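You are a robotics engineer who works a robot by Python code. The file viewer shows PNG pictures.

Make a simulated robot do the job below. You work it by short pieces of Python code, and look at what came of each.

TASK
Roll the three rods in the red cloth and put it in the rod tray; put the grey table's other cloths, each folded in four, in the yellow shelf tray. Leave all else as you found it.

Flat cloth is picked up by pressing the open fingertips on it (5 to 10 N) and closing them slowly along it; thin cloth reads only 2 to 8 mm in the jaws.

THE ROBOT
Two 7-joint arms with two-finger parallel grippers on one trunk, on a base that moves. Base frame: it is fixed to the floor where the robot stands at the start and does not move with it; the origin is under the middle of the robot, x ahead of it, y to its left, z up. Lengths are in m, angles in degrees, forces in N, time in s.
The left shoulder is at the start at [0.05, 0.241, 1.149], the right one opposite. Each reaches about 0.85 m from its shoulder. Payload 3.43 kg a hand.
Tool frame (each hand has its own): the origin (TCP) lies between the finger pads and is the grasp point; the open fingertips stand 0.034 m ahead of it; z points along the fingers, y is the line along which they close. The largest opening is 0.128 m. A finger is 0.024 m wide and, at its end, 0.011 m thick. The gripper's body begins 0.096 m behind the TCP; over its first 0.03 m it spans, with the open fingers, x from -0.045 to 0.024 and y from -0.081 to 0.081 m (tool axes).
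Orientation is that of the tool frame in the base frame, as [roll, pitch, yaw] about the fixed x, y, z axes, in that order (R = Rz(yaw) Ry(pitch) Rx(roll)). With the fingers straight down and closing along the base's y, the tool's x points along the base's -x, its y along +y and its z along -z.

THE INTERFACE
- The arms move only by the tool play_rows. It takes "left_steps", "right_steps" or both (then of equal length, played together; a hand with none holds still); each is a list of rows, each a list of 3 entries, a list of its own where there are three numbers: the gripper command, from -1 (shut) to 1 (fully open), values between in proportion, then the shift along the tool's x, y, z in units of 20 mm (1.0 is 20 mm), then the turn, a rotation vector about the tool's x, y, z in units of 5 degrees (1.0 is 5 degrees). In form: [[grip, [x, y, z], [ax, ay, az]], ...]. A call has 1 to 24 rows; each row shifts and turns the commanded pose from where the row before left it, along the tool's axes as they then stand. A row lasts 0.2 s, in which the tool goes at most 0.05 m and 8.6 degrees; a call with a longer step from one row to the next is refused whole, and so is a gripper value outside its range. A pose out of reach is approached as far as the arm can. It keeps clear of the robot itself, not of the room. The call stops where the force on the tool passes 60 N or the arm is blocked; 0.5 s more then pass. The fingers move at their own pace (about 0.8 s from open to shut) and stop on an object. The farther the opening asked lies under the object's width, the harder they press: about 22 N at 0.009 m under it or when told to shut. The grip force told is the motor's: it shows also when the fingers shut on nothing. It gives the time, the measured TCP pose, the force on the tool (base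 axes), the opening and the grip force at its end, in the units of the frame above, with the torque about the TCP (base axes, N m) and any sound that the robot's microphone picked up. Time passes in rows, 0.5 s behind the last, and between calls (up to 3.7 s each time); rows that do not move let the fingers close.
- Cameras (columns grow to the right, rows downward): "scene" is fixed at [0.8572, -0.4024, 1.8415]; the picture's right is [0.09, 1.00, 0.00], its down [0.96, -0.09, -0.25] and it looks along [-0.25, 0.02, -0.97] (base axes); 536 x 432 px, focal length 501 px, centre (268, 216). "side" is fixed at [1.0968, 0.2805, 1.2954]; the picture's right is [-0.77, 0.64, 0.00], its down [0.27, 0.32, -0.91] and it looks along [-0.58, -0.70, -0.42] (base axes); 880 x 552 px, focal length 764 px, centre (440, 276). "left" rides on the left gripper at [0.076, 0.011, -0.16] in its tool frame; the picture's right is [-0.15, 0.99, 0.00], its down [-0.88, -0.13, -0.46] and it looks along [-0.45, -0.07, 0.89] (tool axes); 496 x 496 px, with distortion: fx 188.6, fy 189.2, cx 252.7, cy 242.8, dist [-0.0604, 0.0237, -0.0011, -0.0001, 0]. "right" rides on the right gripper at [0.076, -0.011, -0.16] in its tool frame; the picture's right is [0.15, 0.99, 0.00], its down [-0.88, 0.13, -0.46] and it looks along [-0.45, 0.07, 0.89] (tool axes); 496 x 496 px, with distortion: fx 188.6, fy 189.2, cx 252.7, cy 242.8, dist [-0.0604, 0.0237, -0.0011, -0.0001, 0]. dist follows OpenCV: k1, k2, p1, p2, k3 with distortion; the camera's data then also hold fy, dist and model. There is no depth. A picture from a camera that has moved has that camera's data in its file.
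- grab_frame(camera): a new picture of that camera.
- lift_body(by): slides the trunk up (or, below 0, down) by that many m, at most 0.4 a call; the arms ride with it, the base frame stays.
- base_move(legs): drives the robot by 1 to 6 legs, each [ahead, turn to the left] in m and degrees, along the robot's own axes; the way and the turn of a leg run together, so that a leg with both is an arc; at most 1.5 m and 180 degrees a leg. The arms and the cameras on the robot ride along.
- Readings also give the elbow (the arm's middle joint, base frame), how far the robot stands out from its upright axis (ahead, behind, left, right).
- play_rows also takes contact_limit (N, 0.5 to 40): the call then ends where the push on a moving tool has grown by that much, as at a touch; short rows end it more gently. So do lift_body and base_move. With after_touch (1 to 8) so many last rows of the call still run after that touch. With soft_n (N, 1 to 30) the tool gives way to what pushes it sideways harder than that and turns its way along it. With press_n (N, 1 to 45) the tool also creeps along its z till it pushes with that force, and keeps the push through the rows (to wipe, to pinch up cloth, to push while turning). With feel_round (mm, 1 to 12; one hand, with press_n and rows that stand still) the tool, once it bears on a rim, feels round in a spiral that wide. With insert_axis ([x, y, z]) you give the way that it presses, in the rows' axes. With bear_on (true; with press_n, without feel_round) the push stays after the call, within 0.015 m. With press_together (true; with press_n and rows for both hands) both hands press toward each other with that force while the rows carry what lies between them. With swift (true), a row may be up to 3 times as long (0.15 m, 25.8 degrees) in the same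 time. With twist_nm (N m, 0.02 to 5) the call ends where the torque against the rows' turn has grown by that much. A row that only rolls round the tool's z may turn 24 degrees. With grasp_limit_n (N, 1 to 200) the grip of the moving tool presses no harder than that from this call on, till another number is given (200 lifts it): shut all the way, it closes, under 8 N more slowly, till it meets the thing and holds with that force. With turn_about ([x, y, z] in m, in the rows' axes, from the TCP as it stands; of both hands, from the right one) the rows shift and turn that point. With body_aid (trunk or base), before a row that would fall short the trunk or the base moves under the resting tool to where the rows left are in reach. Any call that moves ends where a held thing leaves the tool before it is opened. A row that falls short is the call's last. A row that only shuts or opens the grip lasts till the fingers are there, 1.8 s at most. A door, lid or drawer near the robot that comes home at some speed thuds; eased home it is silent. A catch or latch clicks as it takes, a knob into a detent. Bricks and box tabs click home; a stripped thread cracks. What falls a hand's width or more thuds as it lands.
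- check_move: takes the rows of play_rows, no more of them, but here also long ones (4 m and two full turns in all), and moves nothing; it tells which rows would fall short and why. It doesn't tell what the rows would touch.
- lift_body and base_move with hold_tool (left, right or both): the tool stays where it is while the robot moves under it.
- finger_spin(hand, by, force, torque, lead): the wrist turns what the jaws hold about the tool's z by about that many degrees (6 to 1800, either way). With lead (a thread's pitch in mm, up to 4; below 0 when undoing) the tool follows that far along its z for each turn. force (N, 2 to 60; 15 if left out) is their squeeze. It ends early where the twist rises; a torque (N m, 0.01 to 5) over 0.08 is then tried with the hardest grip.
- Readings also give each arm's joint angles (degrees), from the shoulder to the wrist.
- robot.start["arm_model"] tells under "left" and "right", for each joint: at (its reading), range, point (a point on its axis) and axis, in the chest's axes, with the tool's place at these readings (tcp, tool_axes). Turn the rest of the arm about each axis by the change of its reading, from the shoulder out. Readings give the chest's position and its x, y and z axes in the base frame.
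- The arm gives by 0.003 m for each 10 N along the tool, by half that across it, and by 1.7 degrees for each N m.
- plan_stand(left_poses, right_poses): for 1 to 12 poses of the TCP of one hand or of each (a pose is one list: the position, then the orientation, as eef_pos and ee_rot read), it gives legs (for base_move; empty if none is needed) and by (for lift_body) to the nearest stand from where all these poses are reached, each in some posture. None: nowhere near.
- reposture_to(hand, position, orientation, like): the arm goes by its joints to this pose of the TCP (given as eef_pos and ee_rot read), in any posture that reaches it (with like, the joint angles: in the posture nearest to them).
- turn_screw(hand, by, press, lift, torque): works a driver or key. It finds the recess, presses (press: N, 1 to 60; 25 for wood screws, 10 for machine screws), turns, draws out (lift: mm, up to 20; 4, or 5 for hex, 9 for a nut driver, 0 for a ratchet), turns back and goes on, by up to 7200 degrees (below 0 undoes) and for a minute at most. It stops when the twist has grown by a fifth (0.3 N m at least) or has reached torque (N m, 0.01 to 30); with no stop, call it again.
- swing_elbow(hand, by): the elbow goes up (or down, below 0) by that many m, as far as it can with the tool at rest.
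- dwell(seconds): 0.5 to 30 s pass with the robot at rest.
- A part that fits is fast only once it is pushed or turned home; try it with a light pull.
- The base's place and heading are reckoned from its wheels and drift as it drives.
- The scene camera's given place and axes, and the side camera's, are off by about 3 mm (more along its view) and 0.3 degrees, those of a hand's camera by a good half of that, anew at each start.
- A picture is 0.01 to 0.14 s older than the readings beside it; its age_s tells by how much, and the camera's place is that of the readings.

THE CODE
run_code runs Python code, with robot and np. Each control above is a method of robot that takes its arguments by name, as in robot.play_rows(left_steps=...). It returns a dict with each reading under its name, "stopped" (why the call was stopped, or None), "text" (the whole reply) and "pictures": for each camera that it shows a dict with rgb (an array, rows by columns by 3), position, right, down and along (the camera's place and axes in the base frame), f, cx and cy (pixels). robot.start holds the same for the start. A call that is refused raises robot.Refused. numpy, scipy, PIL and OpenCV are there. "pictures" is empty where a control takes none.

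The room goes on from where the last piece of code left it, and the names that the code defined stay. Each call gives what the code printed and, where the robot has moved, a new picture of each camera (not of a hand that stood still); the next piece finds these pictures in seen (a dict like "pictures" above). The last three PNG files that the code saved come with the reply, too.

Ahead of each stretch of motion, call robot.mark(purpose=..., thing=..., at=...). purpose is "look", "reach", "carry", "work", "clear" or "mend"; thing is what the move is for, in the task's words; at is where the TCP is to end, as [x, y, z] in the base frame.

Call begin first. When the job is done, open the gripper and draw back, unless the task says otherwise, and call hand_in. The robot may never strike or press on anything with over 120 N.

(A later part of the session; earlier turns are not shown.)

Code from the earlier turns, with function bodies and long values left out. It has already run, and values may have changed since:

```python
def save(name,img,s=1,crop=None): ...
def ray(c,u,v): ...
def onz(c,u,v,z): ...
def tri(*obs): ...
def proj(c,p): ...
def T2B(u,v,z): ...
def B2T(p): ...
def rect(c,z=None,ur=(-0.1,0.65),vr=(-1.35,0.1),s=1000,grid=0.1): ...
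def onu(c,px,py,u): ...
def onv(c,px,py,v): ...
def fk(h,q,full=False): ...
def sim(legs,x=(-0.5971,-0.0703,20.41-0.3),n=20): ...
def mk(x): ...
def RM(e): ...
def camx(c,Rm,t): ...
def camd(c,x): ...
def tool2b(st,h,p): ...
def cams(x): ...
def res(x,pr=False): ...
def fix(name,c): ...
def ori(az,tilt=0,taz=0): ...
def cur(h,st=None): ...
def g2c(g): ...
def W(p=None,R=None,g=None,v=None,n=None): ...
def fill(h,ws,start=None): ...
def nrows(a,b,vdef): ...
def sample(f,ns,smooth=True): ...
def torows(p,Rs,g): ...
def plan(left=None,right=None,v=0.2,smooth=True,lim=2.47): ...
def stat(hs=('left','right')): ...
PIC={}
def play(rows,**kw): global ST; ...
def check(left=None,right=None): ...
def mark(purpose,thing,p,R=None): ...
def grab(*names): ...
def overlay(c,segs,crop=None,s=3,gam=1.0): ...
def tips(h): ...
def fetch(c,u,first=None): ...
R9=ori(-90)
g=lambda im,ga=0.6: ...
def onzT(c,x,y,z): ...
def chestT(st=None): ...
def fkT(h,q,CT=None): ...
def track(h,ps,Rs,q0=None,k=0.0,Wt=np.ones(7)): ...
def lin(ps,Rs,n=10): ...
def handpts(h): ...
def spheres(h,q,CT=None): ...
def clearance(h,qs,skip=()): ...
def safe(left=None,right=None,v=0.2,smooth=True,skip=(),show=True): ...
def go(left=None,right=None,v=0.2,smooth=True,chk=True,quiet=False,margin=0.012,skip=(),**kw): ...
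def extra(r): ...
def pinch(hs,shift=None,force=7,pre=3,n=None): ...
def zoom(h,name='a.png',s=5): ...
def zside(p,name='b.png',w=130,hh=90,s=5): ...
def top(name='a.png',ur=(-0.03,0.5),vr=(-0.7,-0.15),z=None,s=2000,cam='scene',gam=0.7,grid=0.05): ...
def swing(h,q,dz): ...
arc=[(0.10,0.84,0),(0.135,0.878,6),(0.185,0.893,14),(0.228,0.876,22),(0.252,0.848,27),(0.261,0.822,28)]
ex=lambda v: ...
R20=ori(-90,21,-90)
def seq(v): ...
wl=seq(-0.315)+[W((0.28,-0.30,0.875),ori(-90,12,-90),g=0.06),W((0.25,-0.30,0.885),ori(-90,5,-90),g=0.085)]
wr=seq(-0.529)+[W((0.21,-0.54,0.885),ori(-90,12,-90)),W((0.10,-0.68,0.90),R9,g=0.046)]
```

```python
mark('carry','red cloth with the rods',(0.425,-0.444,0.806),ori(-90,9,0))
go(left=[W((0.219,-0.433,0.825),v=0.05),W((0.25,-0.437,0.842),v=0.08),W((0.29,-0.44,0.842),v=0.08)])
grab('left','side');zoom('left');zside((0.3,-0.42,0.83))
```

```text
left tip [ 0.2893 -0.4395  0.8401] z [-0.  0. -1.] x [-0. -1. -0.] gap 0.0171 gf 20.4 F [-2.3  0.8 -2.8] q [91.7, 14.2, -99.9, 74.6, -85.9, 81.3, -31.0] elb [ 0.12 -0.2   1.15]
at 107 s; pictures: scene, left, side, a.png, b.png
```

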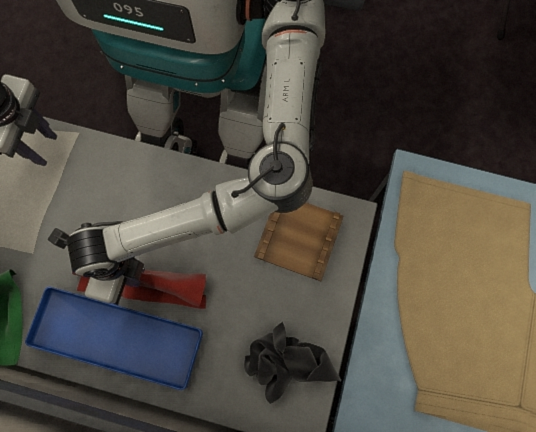

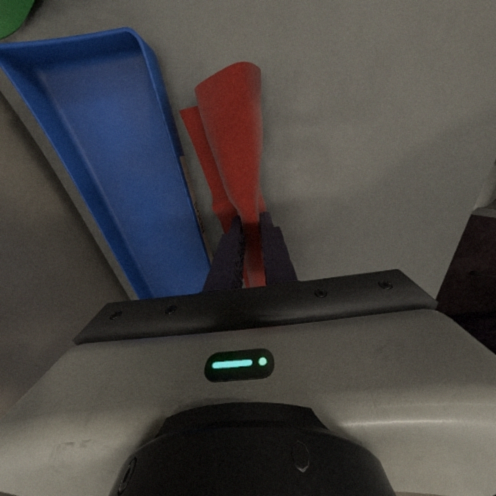

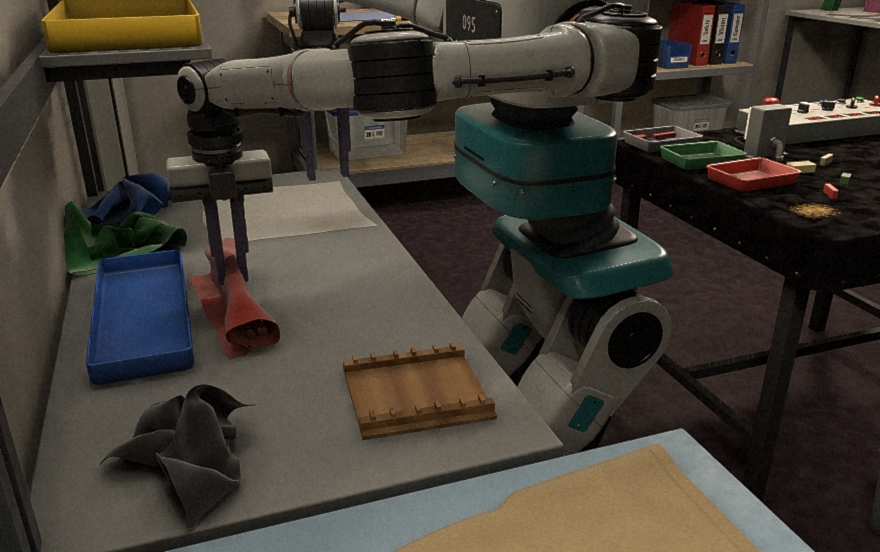

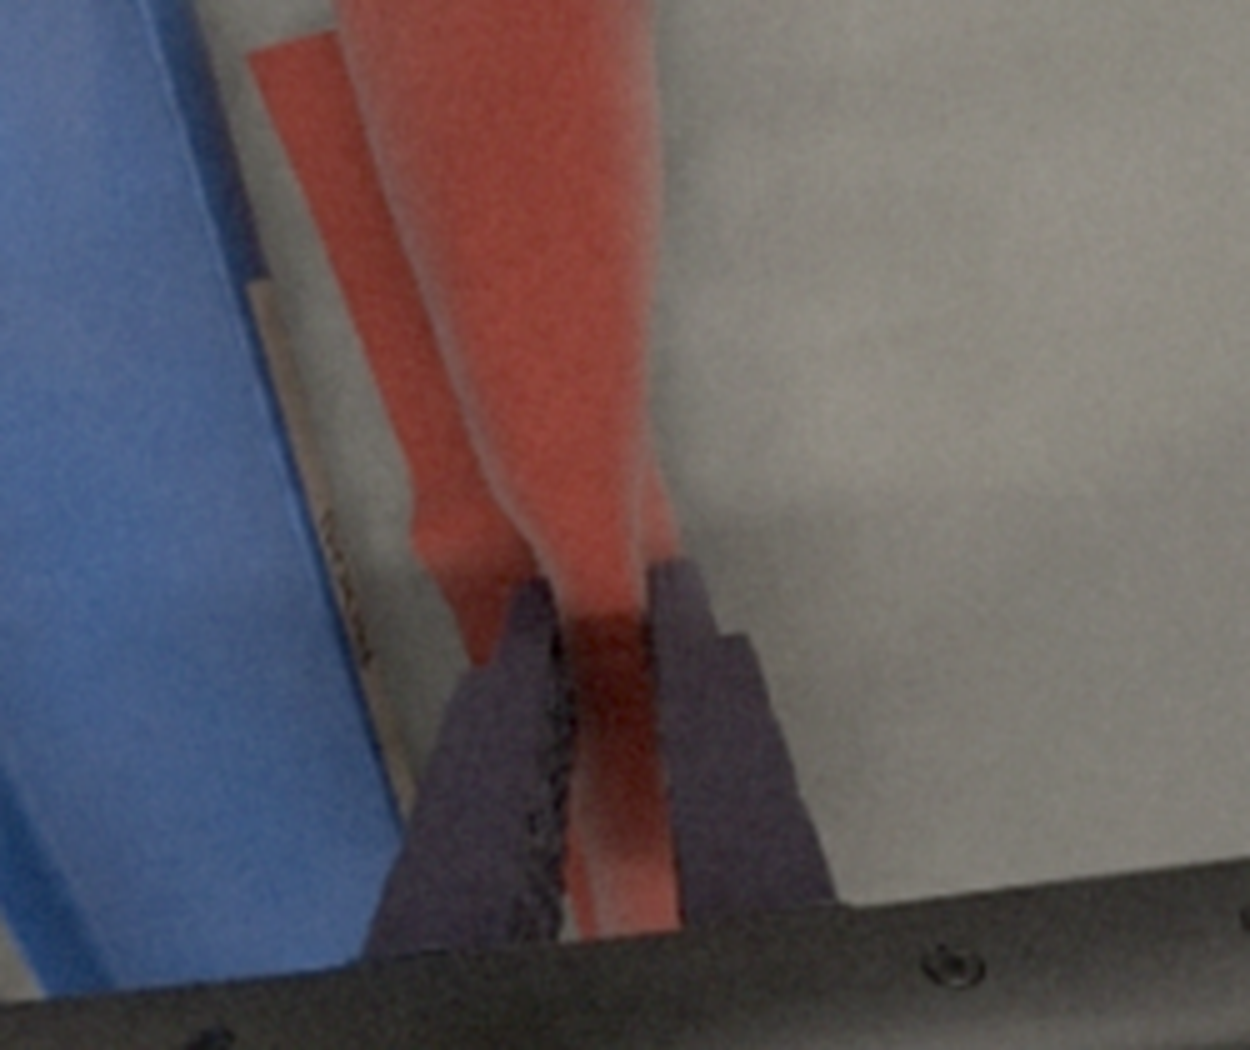

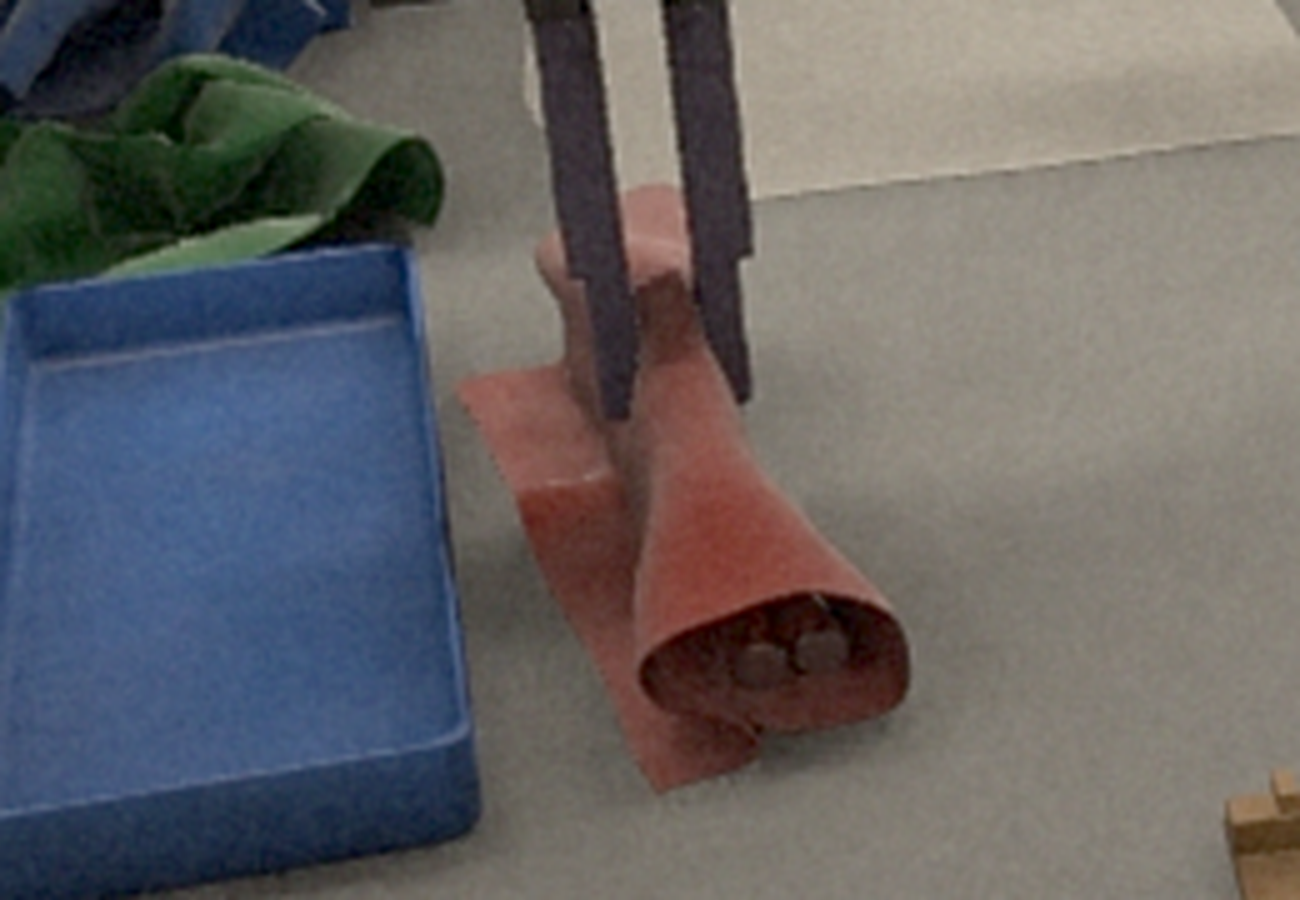

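```python
def zs2px(p,x,y,w=130,hh=90,s=5):
    a,b=proj(PIC['side'],T2B(*p))[0].astype(int);return max(0,a-w)+x/s,max(0,b-hh)+y/s
for n,(x,y),v in (('rod',(762,665),-0.34),('rod',(820,650),-0.34),('bottom',(800,730),-0.30),('top',(800,592),-0.30),('far',(640,680),-0.30),('near',(910,660),-0.30),('tail',(655,792),-0.30),('tailroot',(760,750),-0.30),('tail r',(457,383),-0.57)):
    print(n,onv(PIC['side'],*zs2px((0.3,-0.42,0.83),x,y),v))
grab('scene','right');top('a.png');save('b.png',np.clip((PIC['side']['rgb']/255.)**0.45*255,0,255),12,(205,300,295,370))
```

```text
rod [ 0.2826 -0.34    0.8021]
rod [ 0.2674 -0.34    0.8038]
bottom [ 0.2776 -0.3     0.8033]
top [ 0.2737 -0.3     0.8424]
far [ 0.3148 -0.3     0.8248]
near [ 0.2484 -0.3     0.8182]
tail [ 0.3149 -0.3     0.7924]
tailroot [ 0.2881 -0.3     0.7994]
tail r [ 0.3499 -0.57    0.7939]
at 107 s; pictures: a.png, b.png
```

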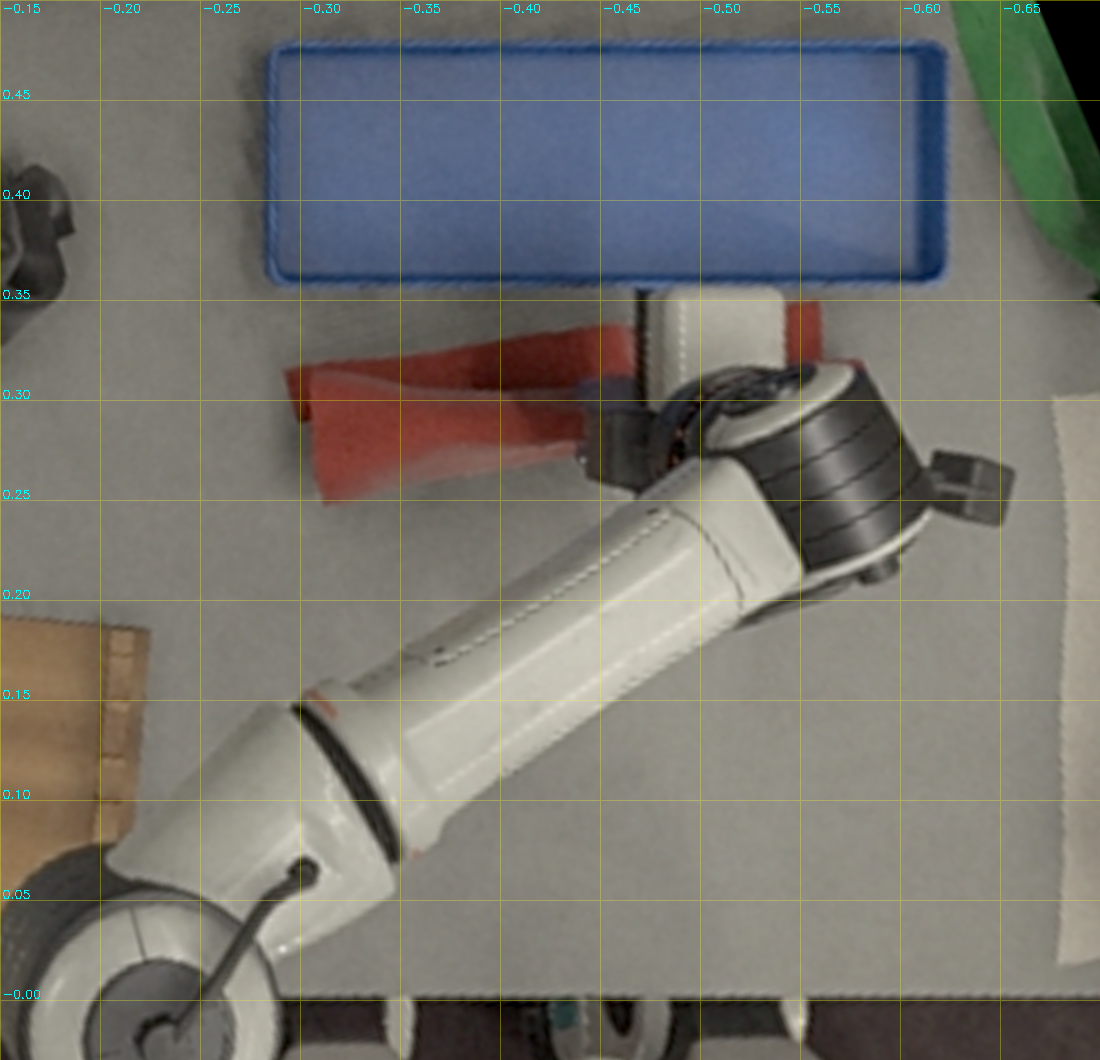

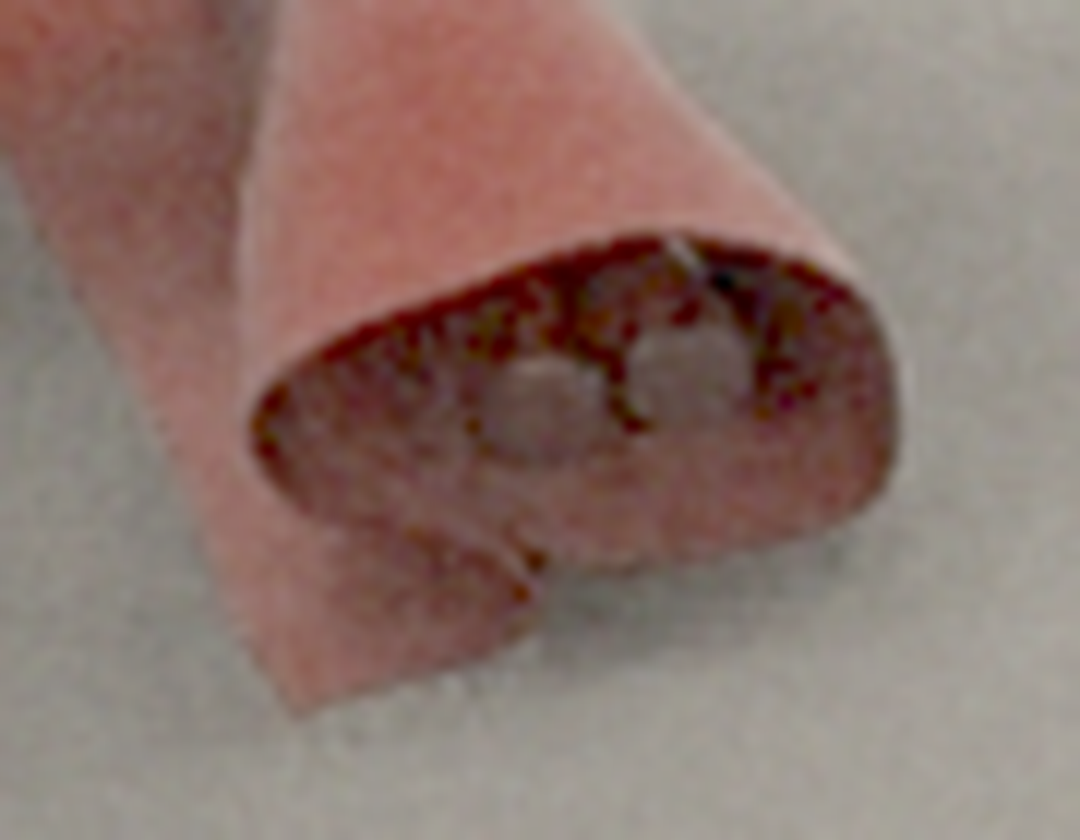

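```python
go(left=[W((0.29,-0.44,0.866),v=0.035)])
grab('left','side');zoom('left');zside((0.3,-0.42,0.83));save('c.png',np.clip((PIC['side']['rgb']/255.)**0.45*255,0,255),12,(205,290,295,370))
```

```text
left tip [ 0.2906 -0.4403  0.8662] z [ 0. -0. -1.] x [-0. -1. -0.] gap 0.0171 gf 19.7 F [-0.5  0.8 -3.8] q [94.0, 14.3, -98.5, 74.7, -84.4, 83.7, -31.1] elb [ 0.12 -0.19  1.17]
at 108 s; pictures: scene, left, side, a.png, b.png, c.png
```

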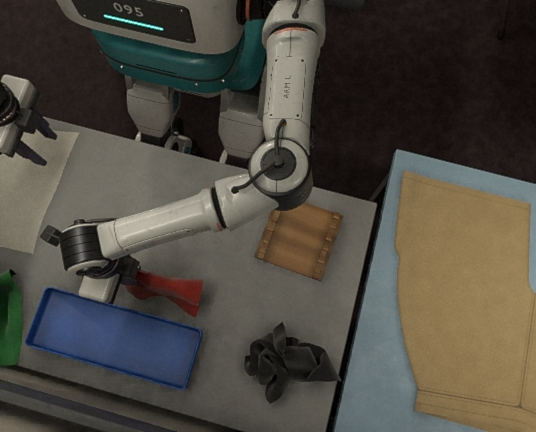

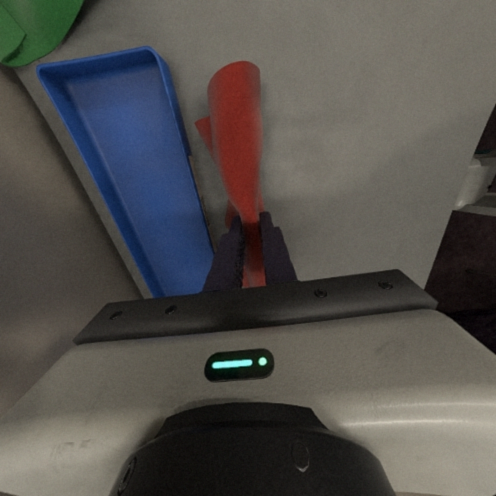

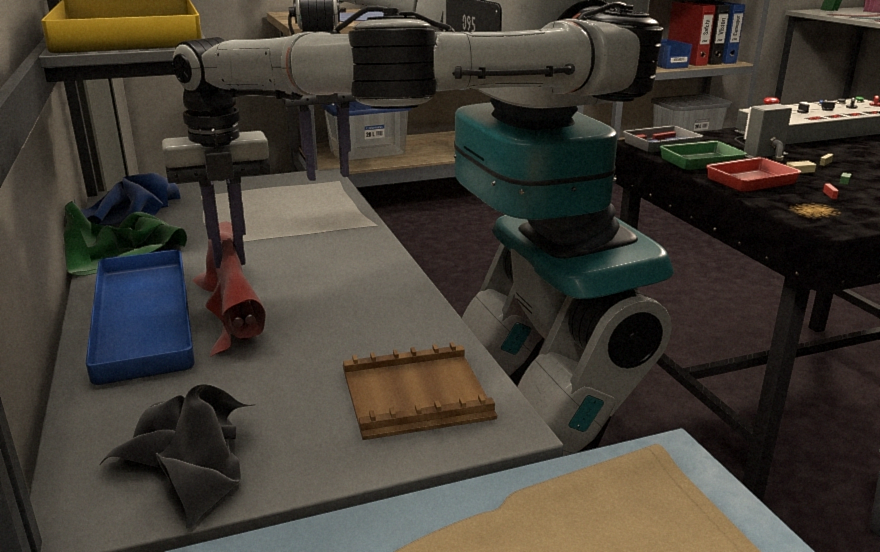

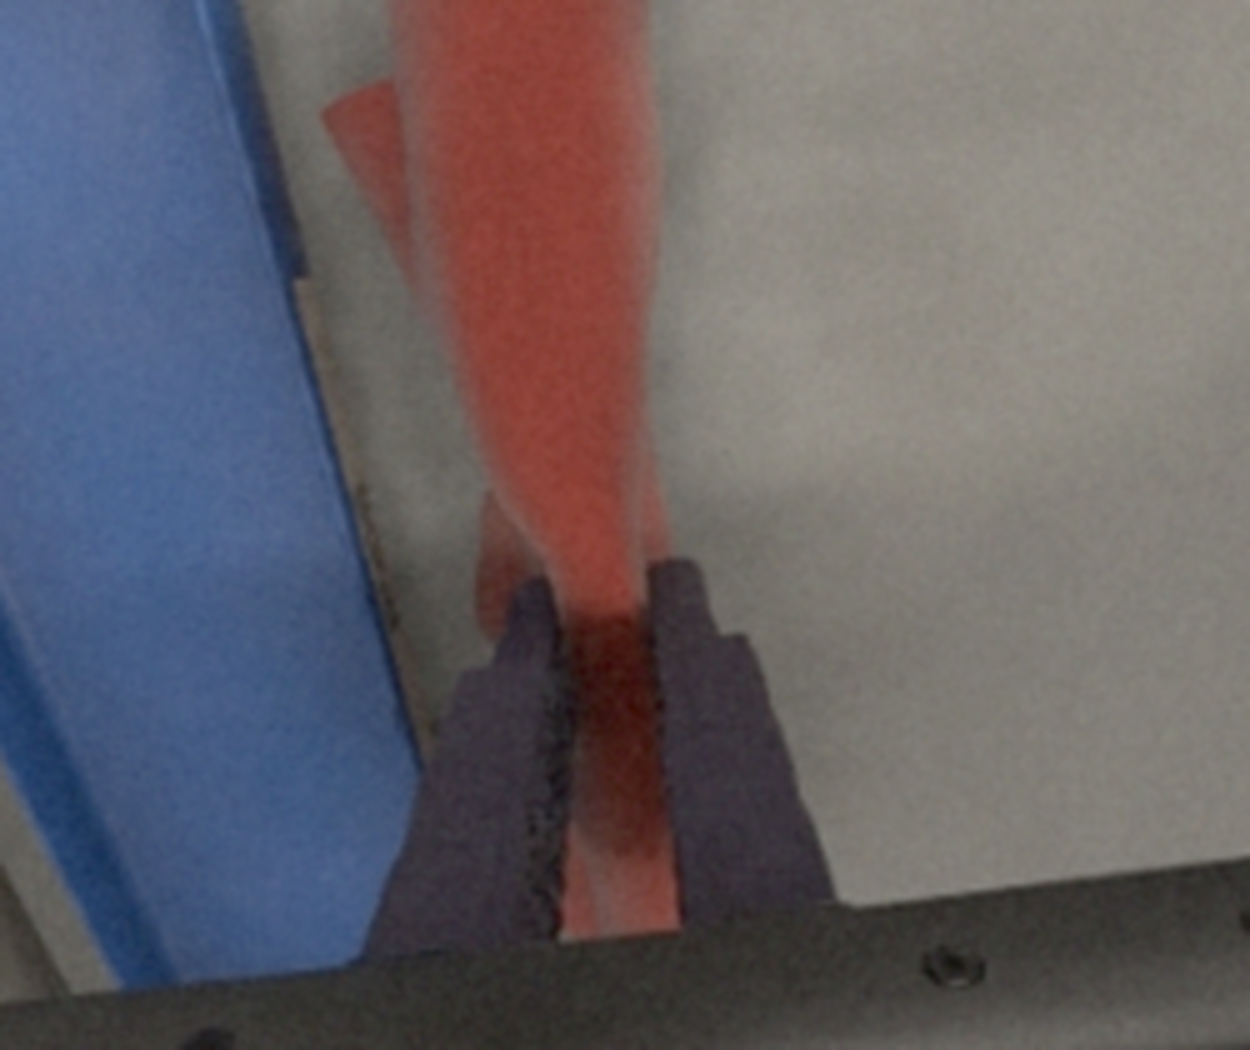

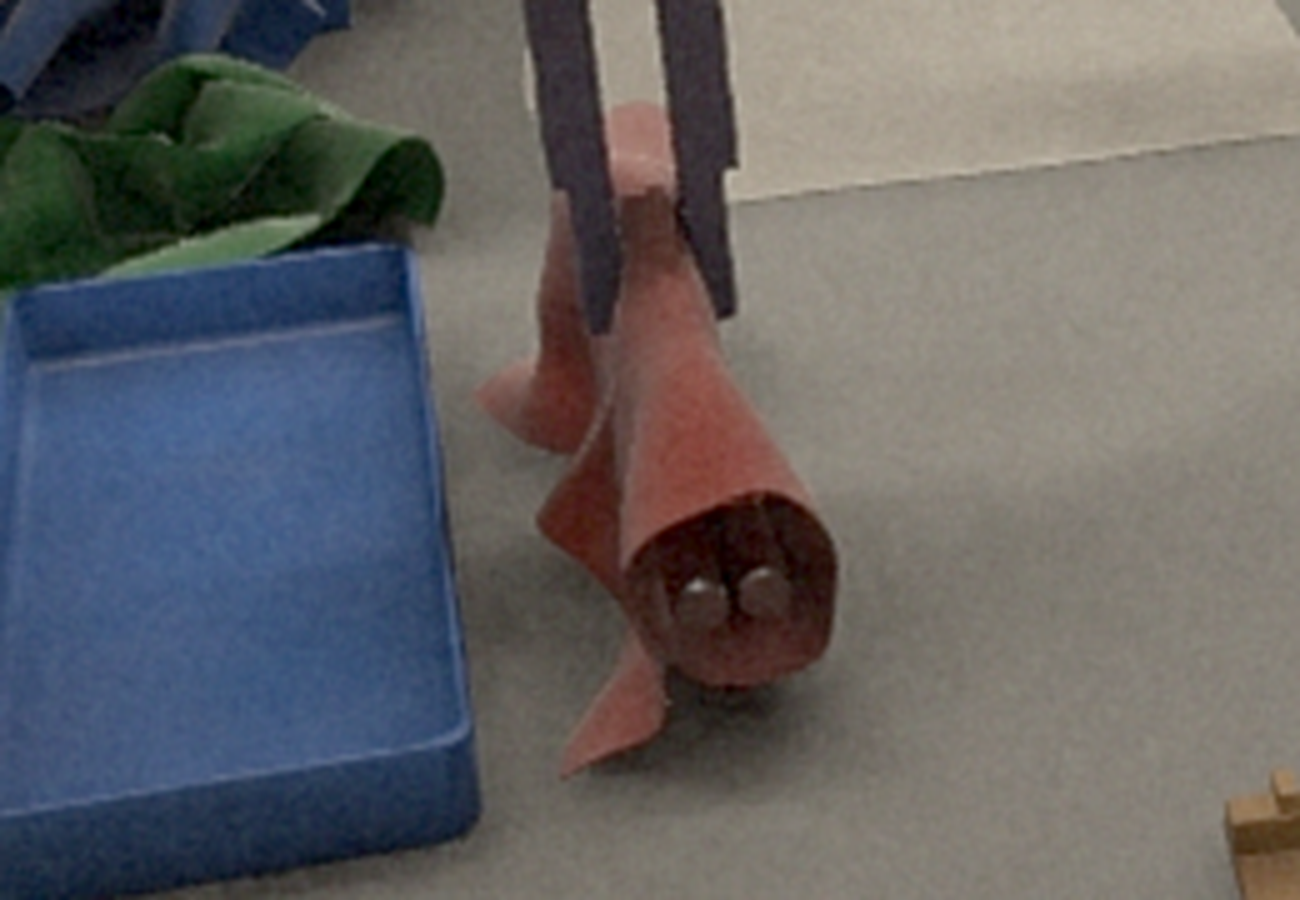

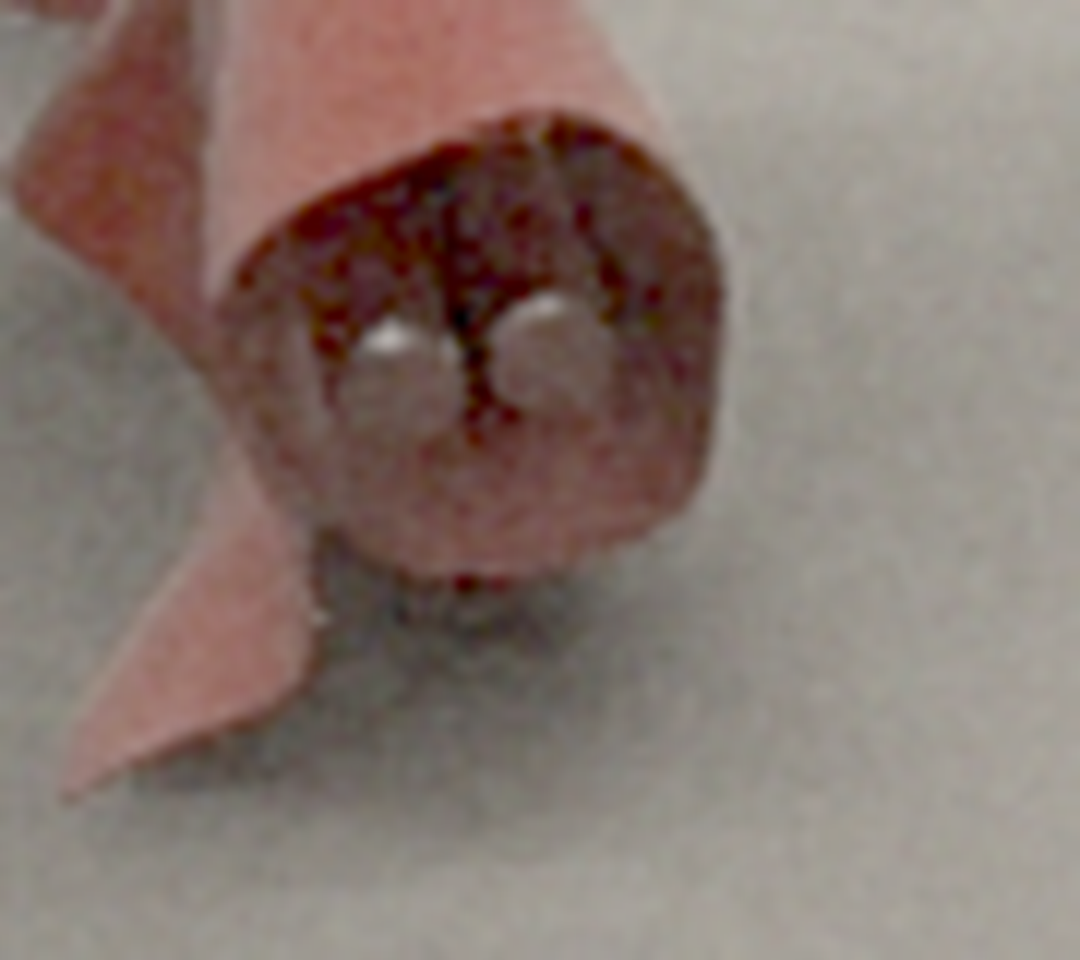

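```python
go(left=[W((0.315,-0.441,0.886),ori(-90,2,0),v=0.08),W((0.385,-0.444,0.884),ori(-90,7,0),v=0.08),W((0.405,-0.444,0.866),ori(-90,8,0),v=0.06),W((0.428,-0.444,0.852),ori(-90,10,0),v=0.06)])
grab('left','side','scene');zoom('left');zside((0.4,-0.42,0.83),w=110);top('c.png')
```

```text
left tip [ 0.4274 -0.4436  0.8511] z [ 0.17  0.   -0.98] x [-0. -1. -0.] gap 0.0171 gf 20.0 F [-1.6  0.  -2.8] q [89.3, -3.3, -98.8, 32.8, -89.1, 76.7, -54.0] elb [ 0.12 -0.29  1.14]
at 112 s; pictures: scene, left, side, a.png, b.png, c.png
```

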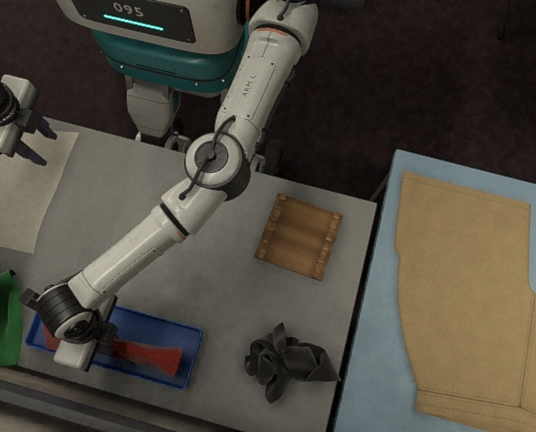

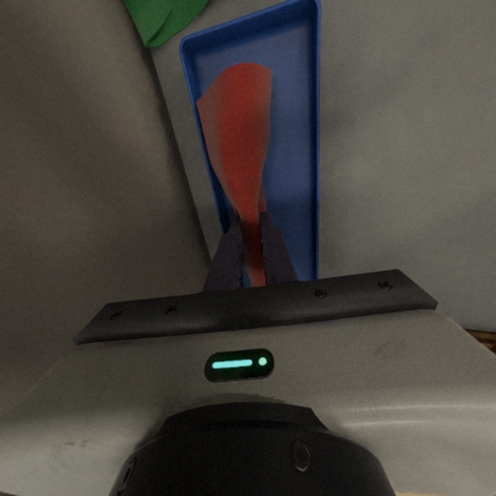

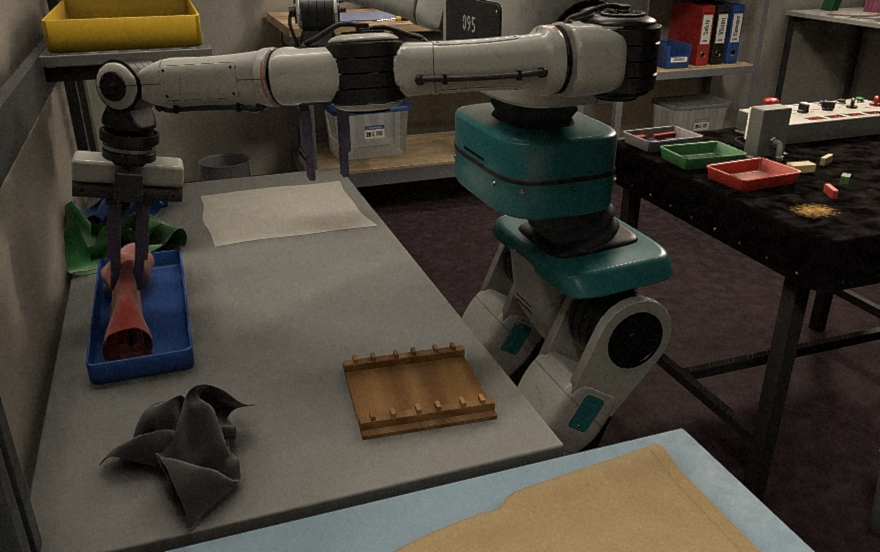

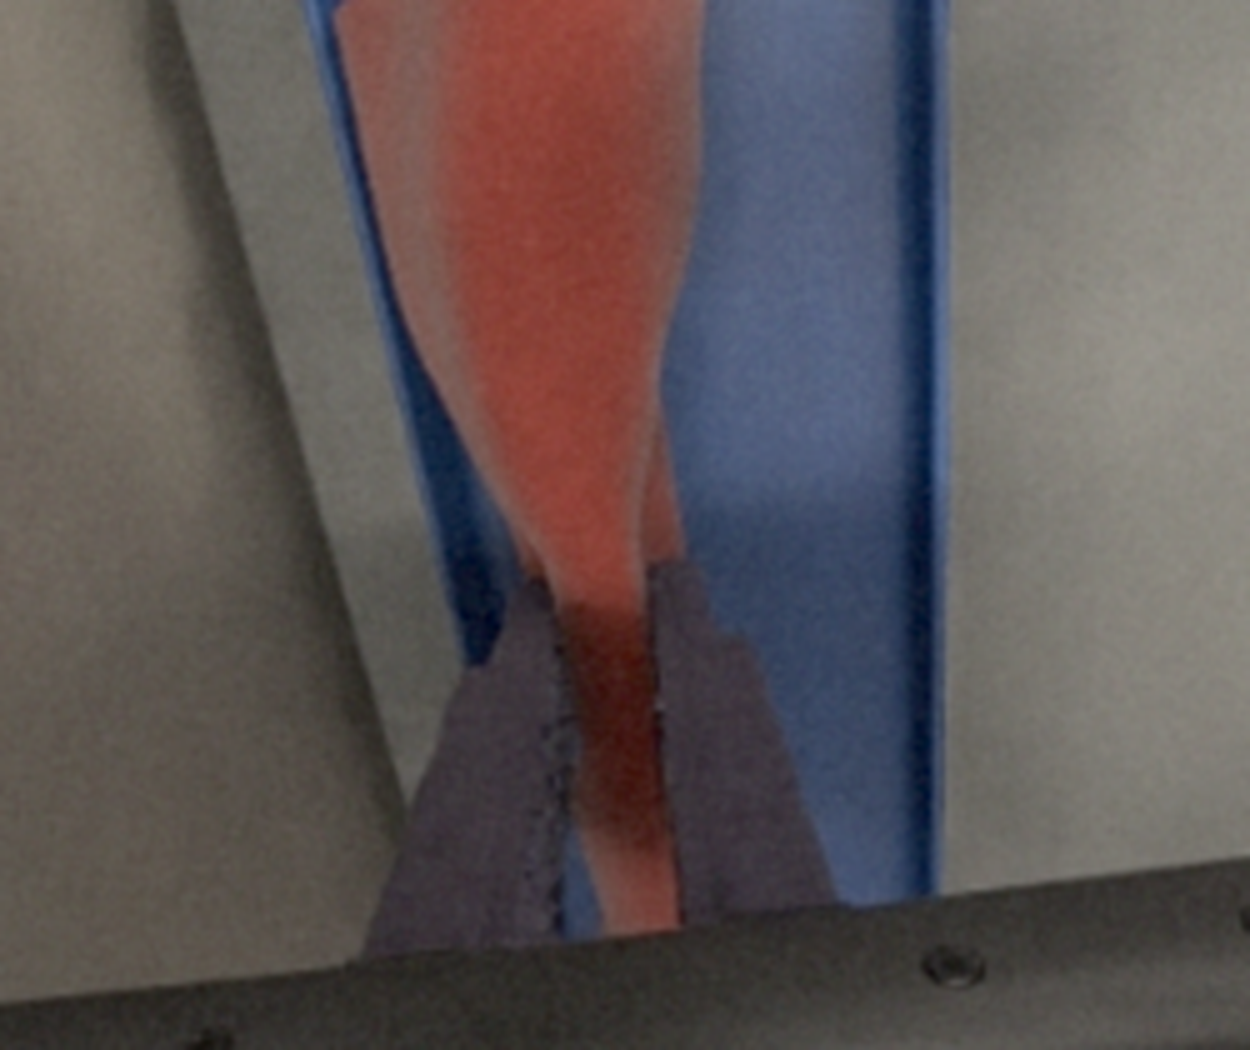

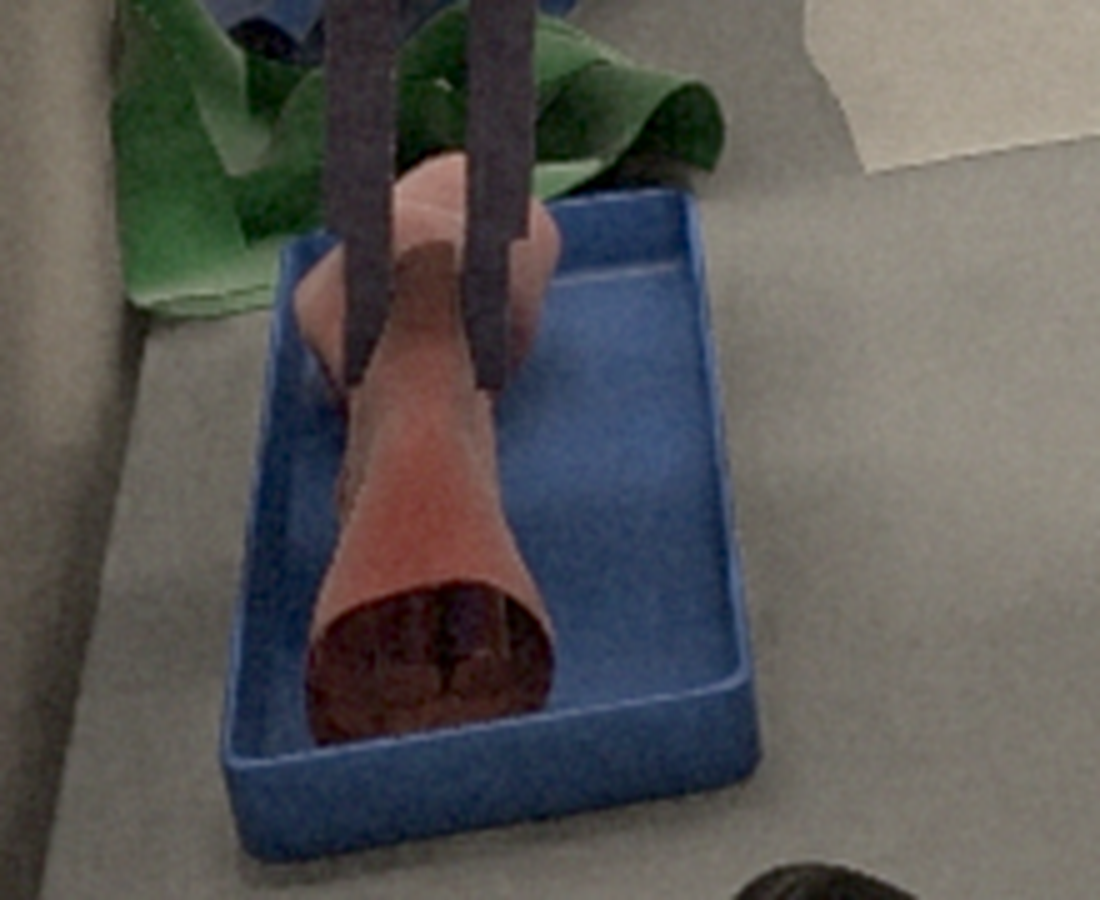

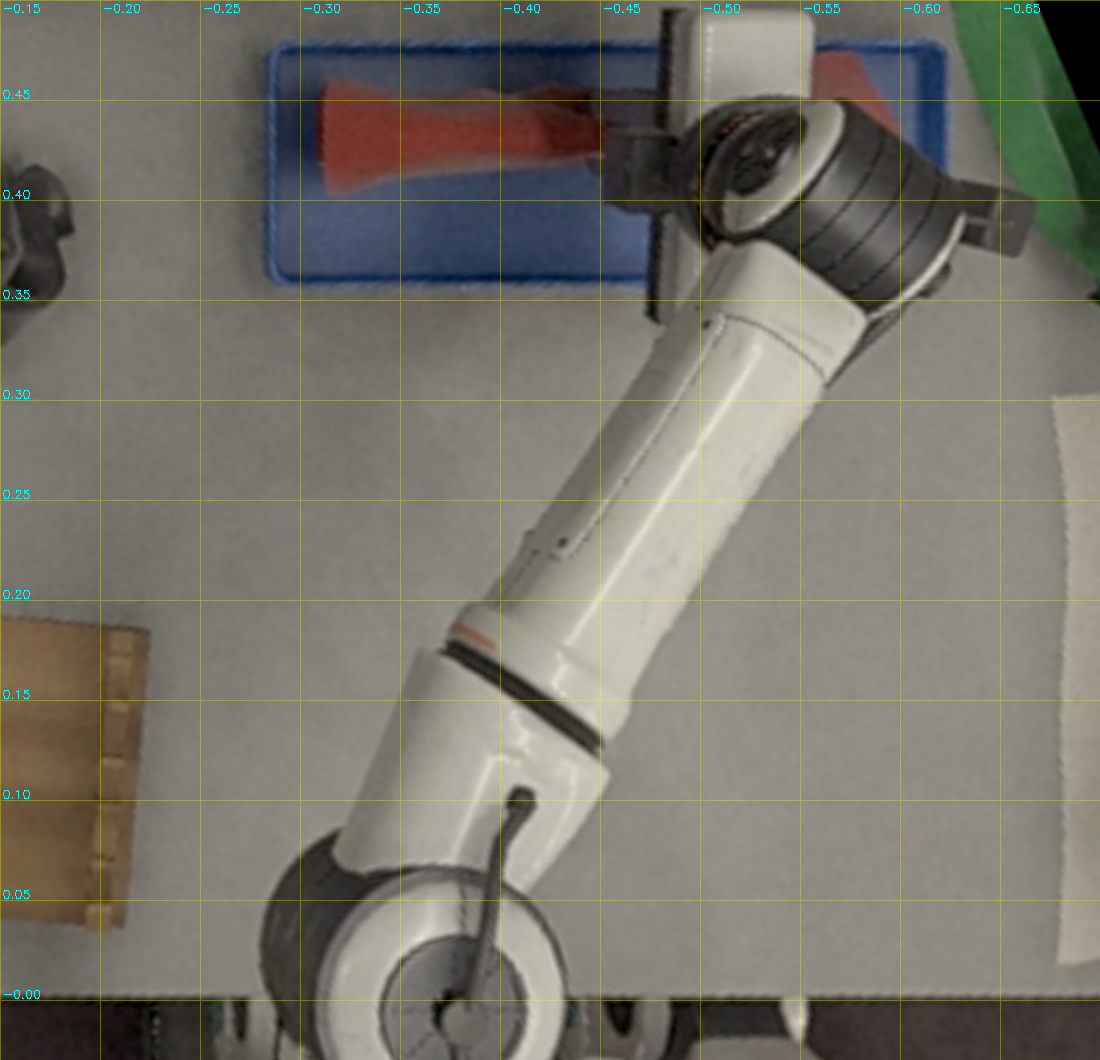

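```python
go(left=[W((0.424,-0.443,0.838),ori(-90,10,0),v=0.04),W((0.408,-0.443,0.818),ori(-90,10,0),v=0.04)],contact_limit=8)
grab('left','side','scene');zoom('left');zside((0.4,-0.42,0.83),w=110)
```

```text
left tip [ 0.4083 -0.4434  0.8193] z [ 0.17 -0.   -0.98] x [-0. -1.  0.] gap 0.0171 gf 19.7 F [ 0.1  1.  -1.4] q [87.4, 1.7, -100.4, 43.9, -91.1, 73.3, -47.3] elb [ 0.13 -0.26  1.13]
at 114 s; pictures: scene, left, side, a.png, b.png
```

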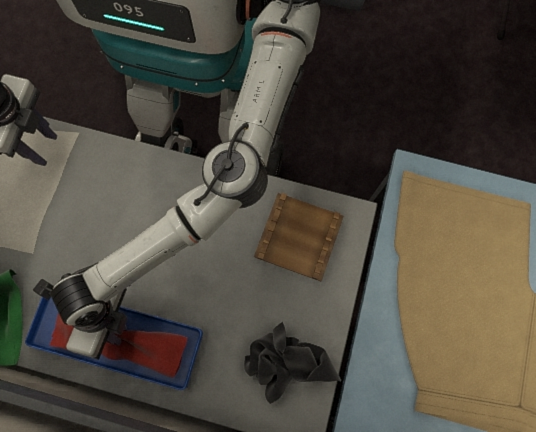

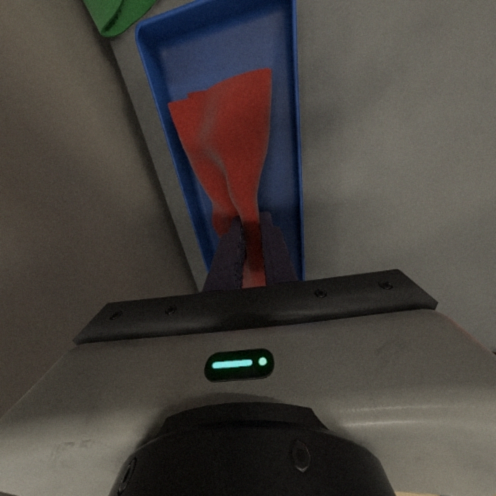

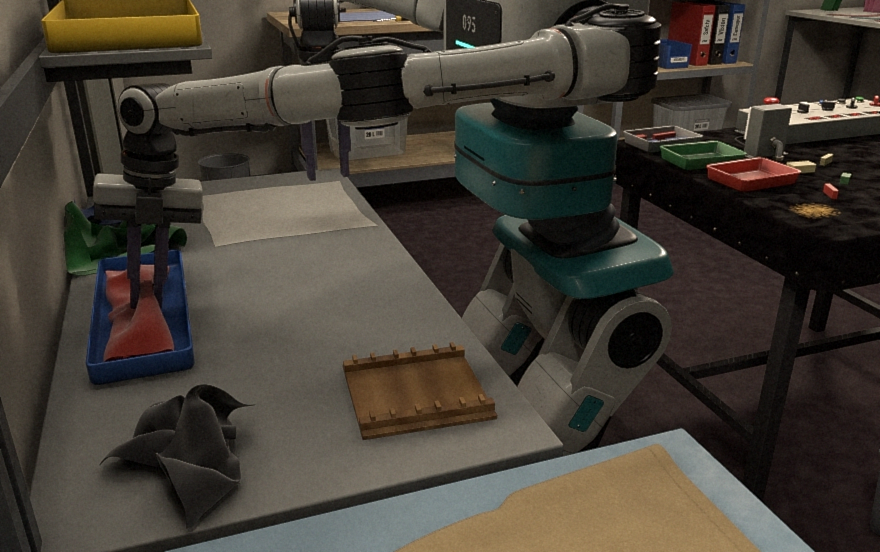

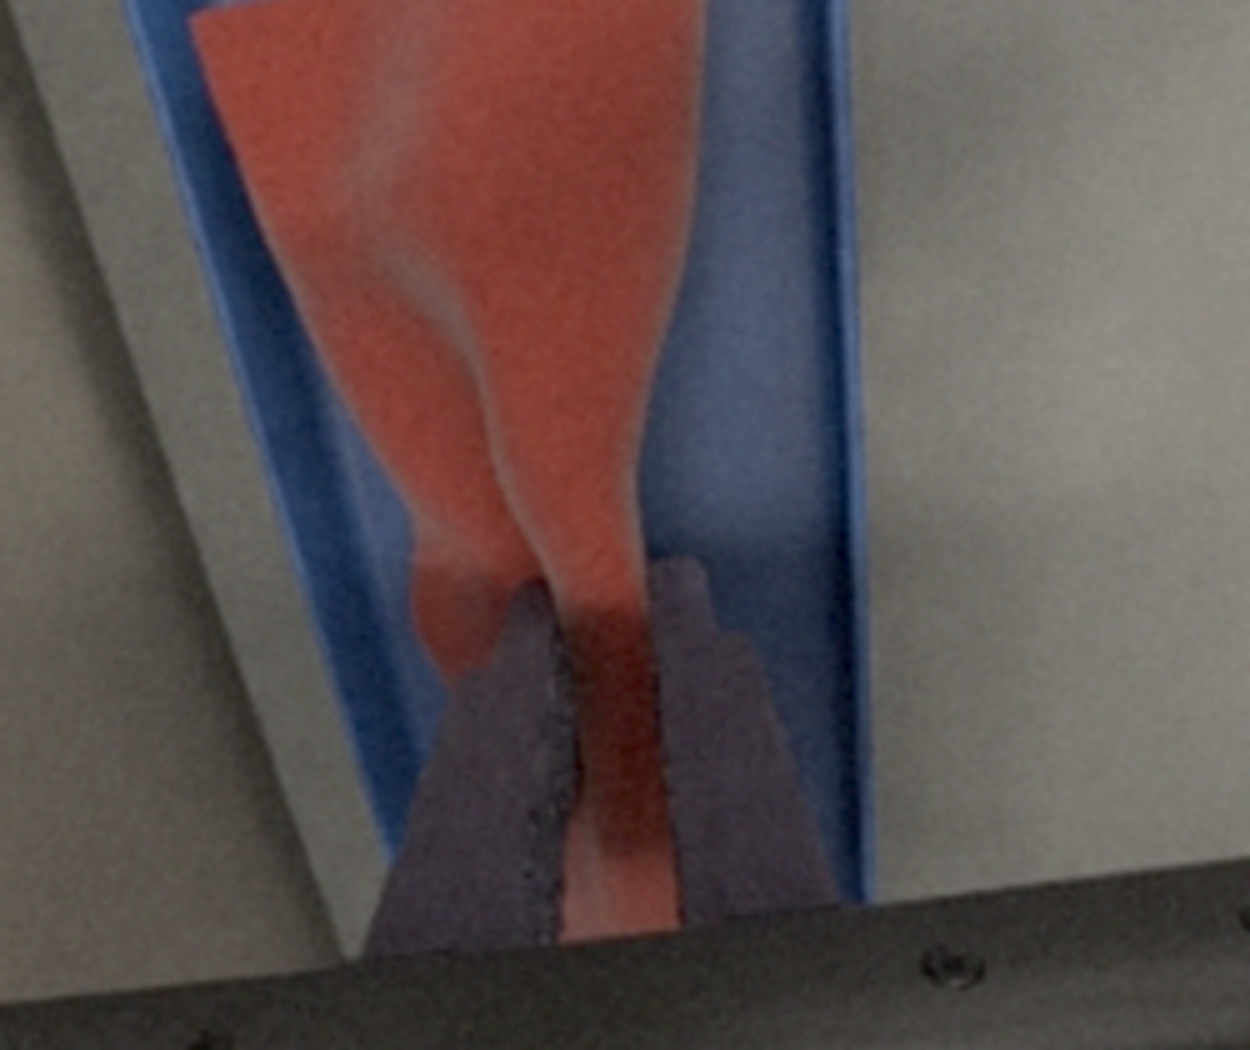

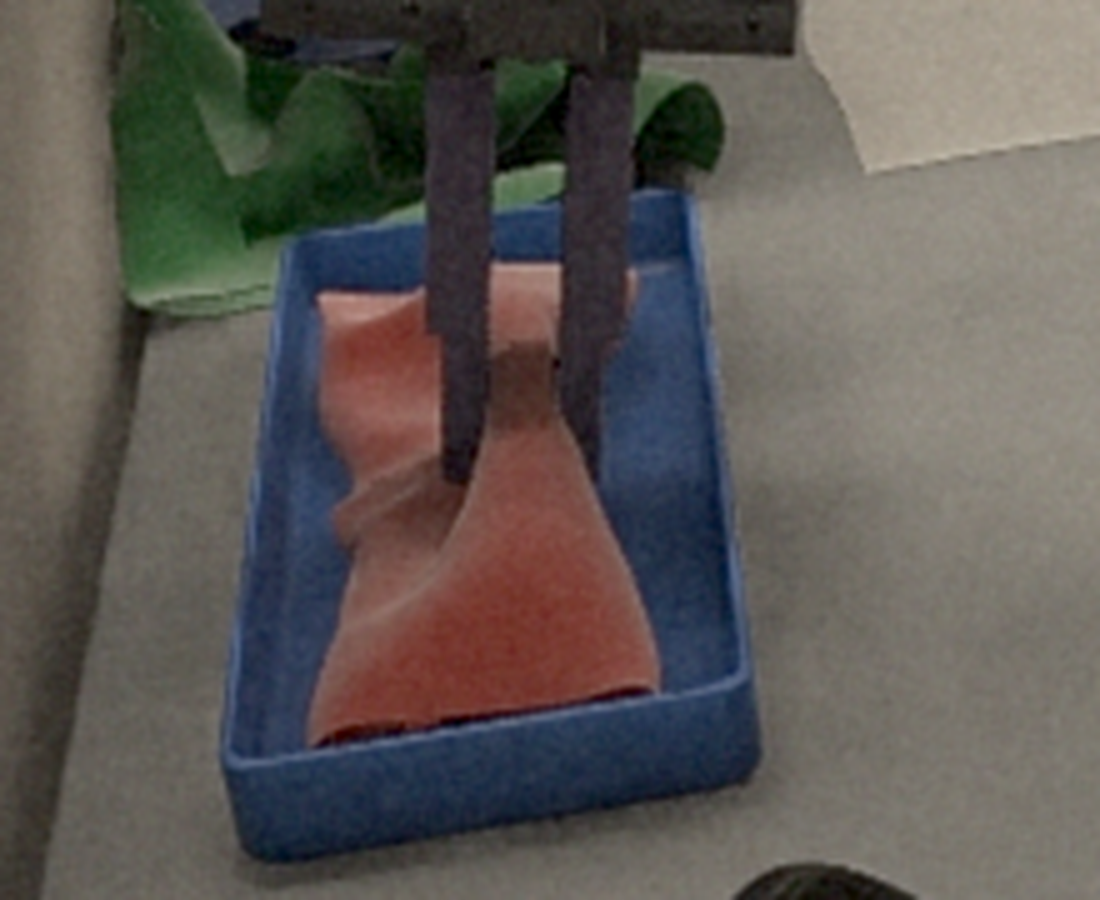

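```python
def avg(name,n=4):
    ims=[]
    for i in range(n): grab(name);ims.append(PIC[name]['rgb'].astype(float))
    PIC[name]['rgb']=np.mean(ims,0).astype(np.float32);return PIC[name]['rgb']
def gsave(name,im,s,crop=None,gam=0.6): save(name,np.clip((np.maximum(im,0)/255.)**gam*255,0,255),s,crop)
gsave('a.png',avg('left'),7,(140,50,310,240));gsave('b.png',avg('side'),10,(85,250,200,380),0.5);gsave('c.png',avg('scene'),7,(20,280,210,395))
```

```text
at 114 s; pictures: a.png, b.png, c.png
```

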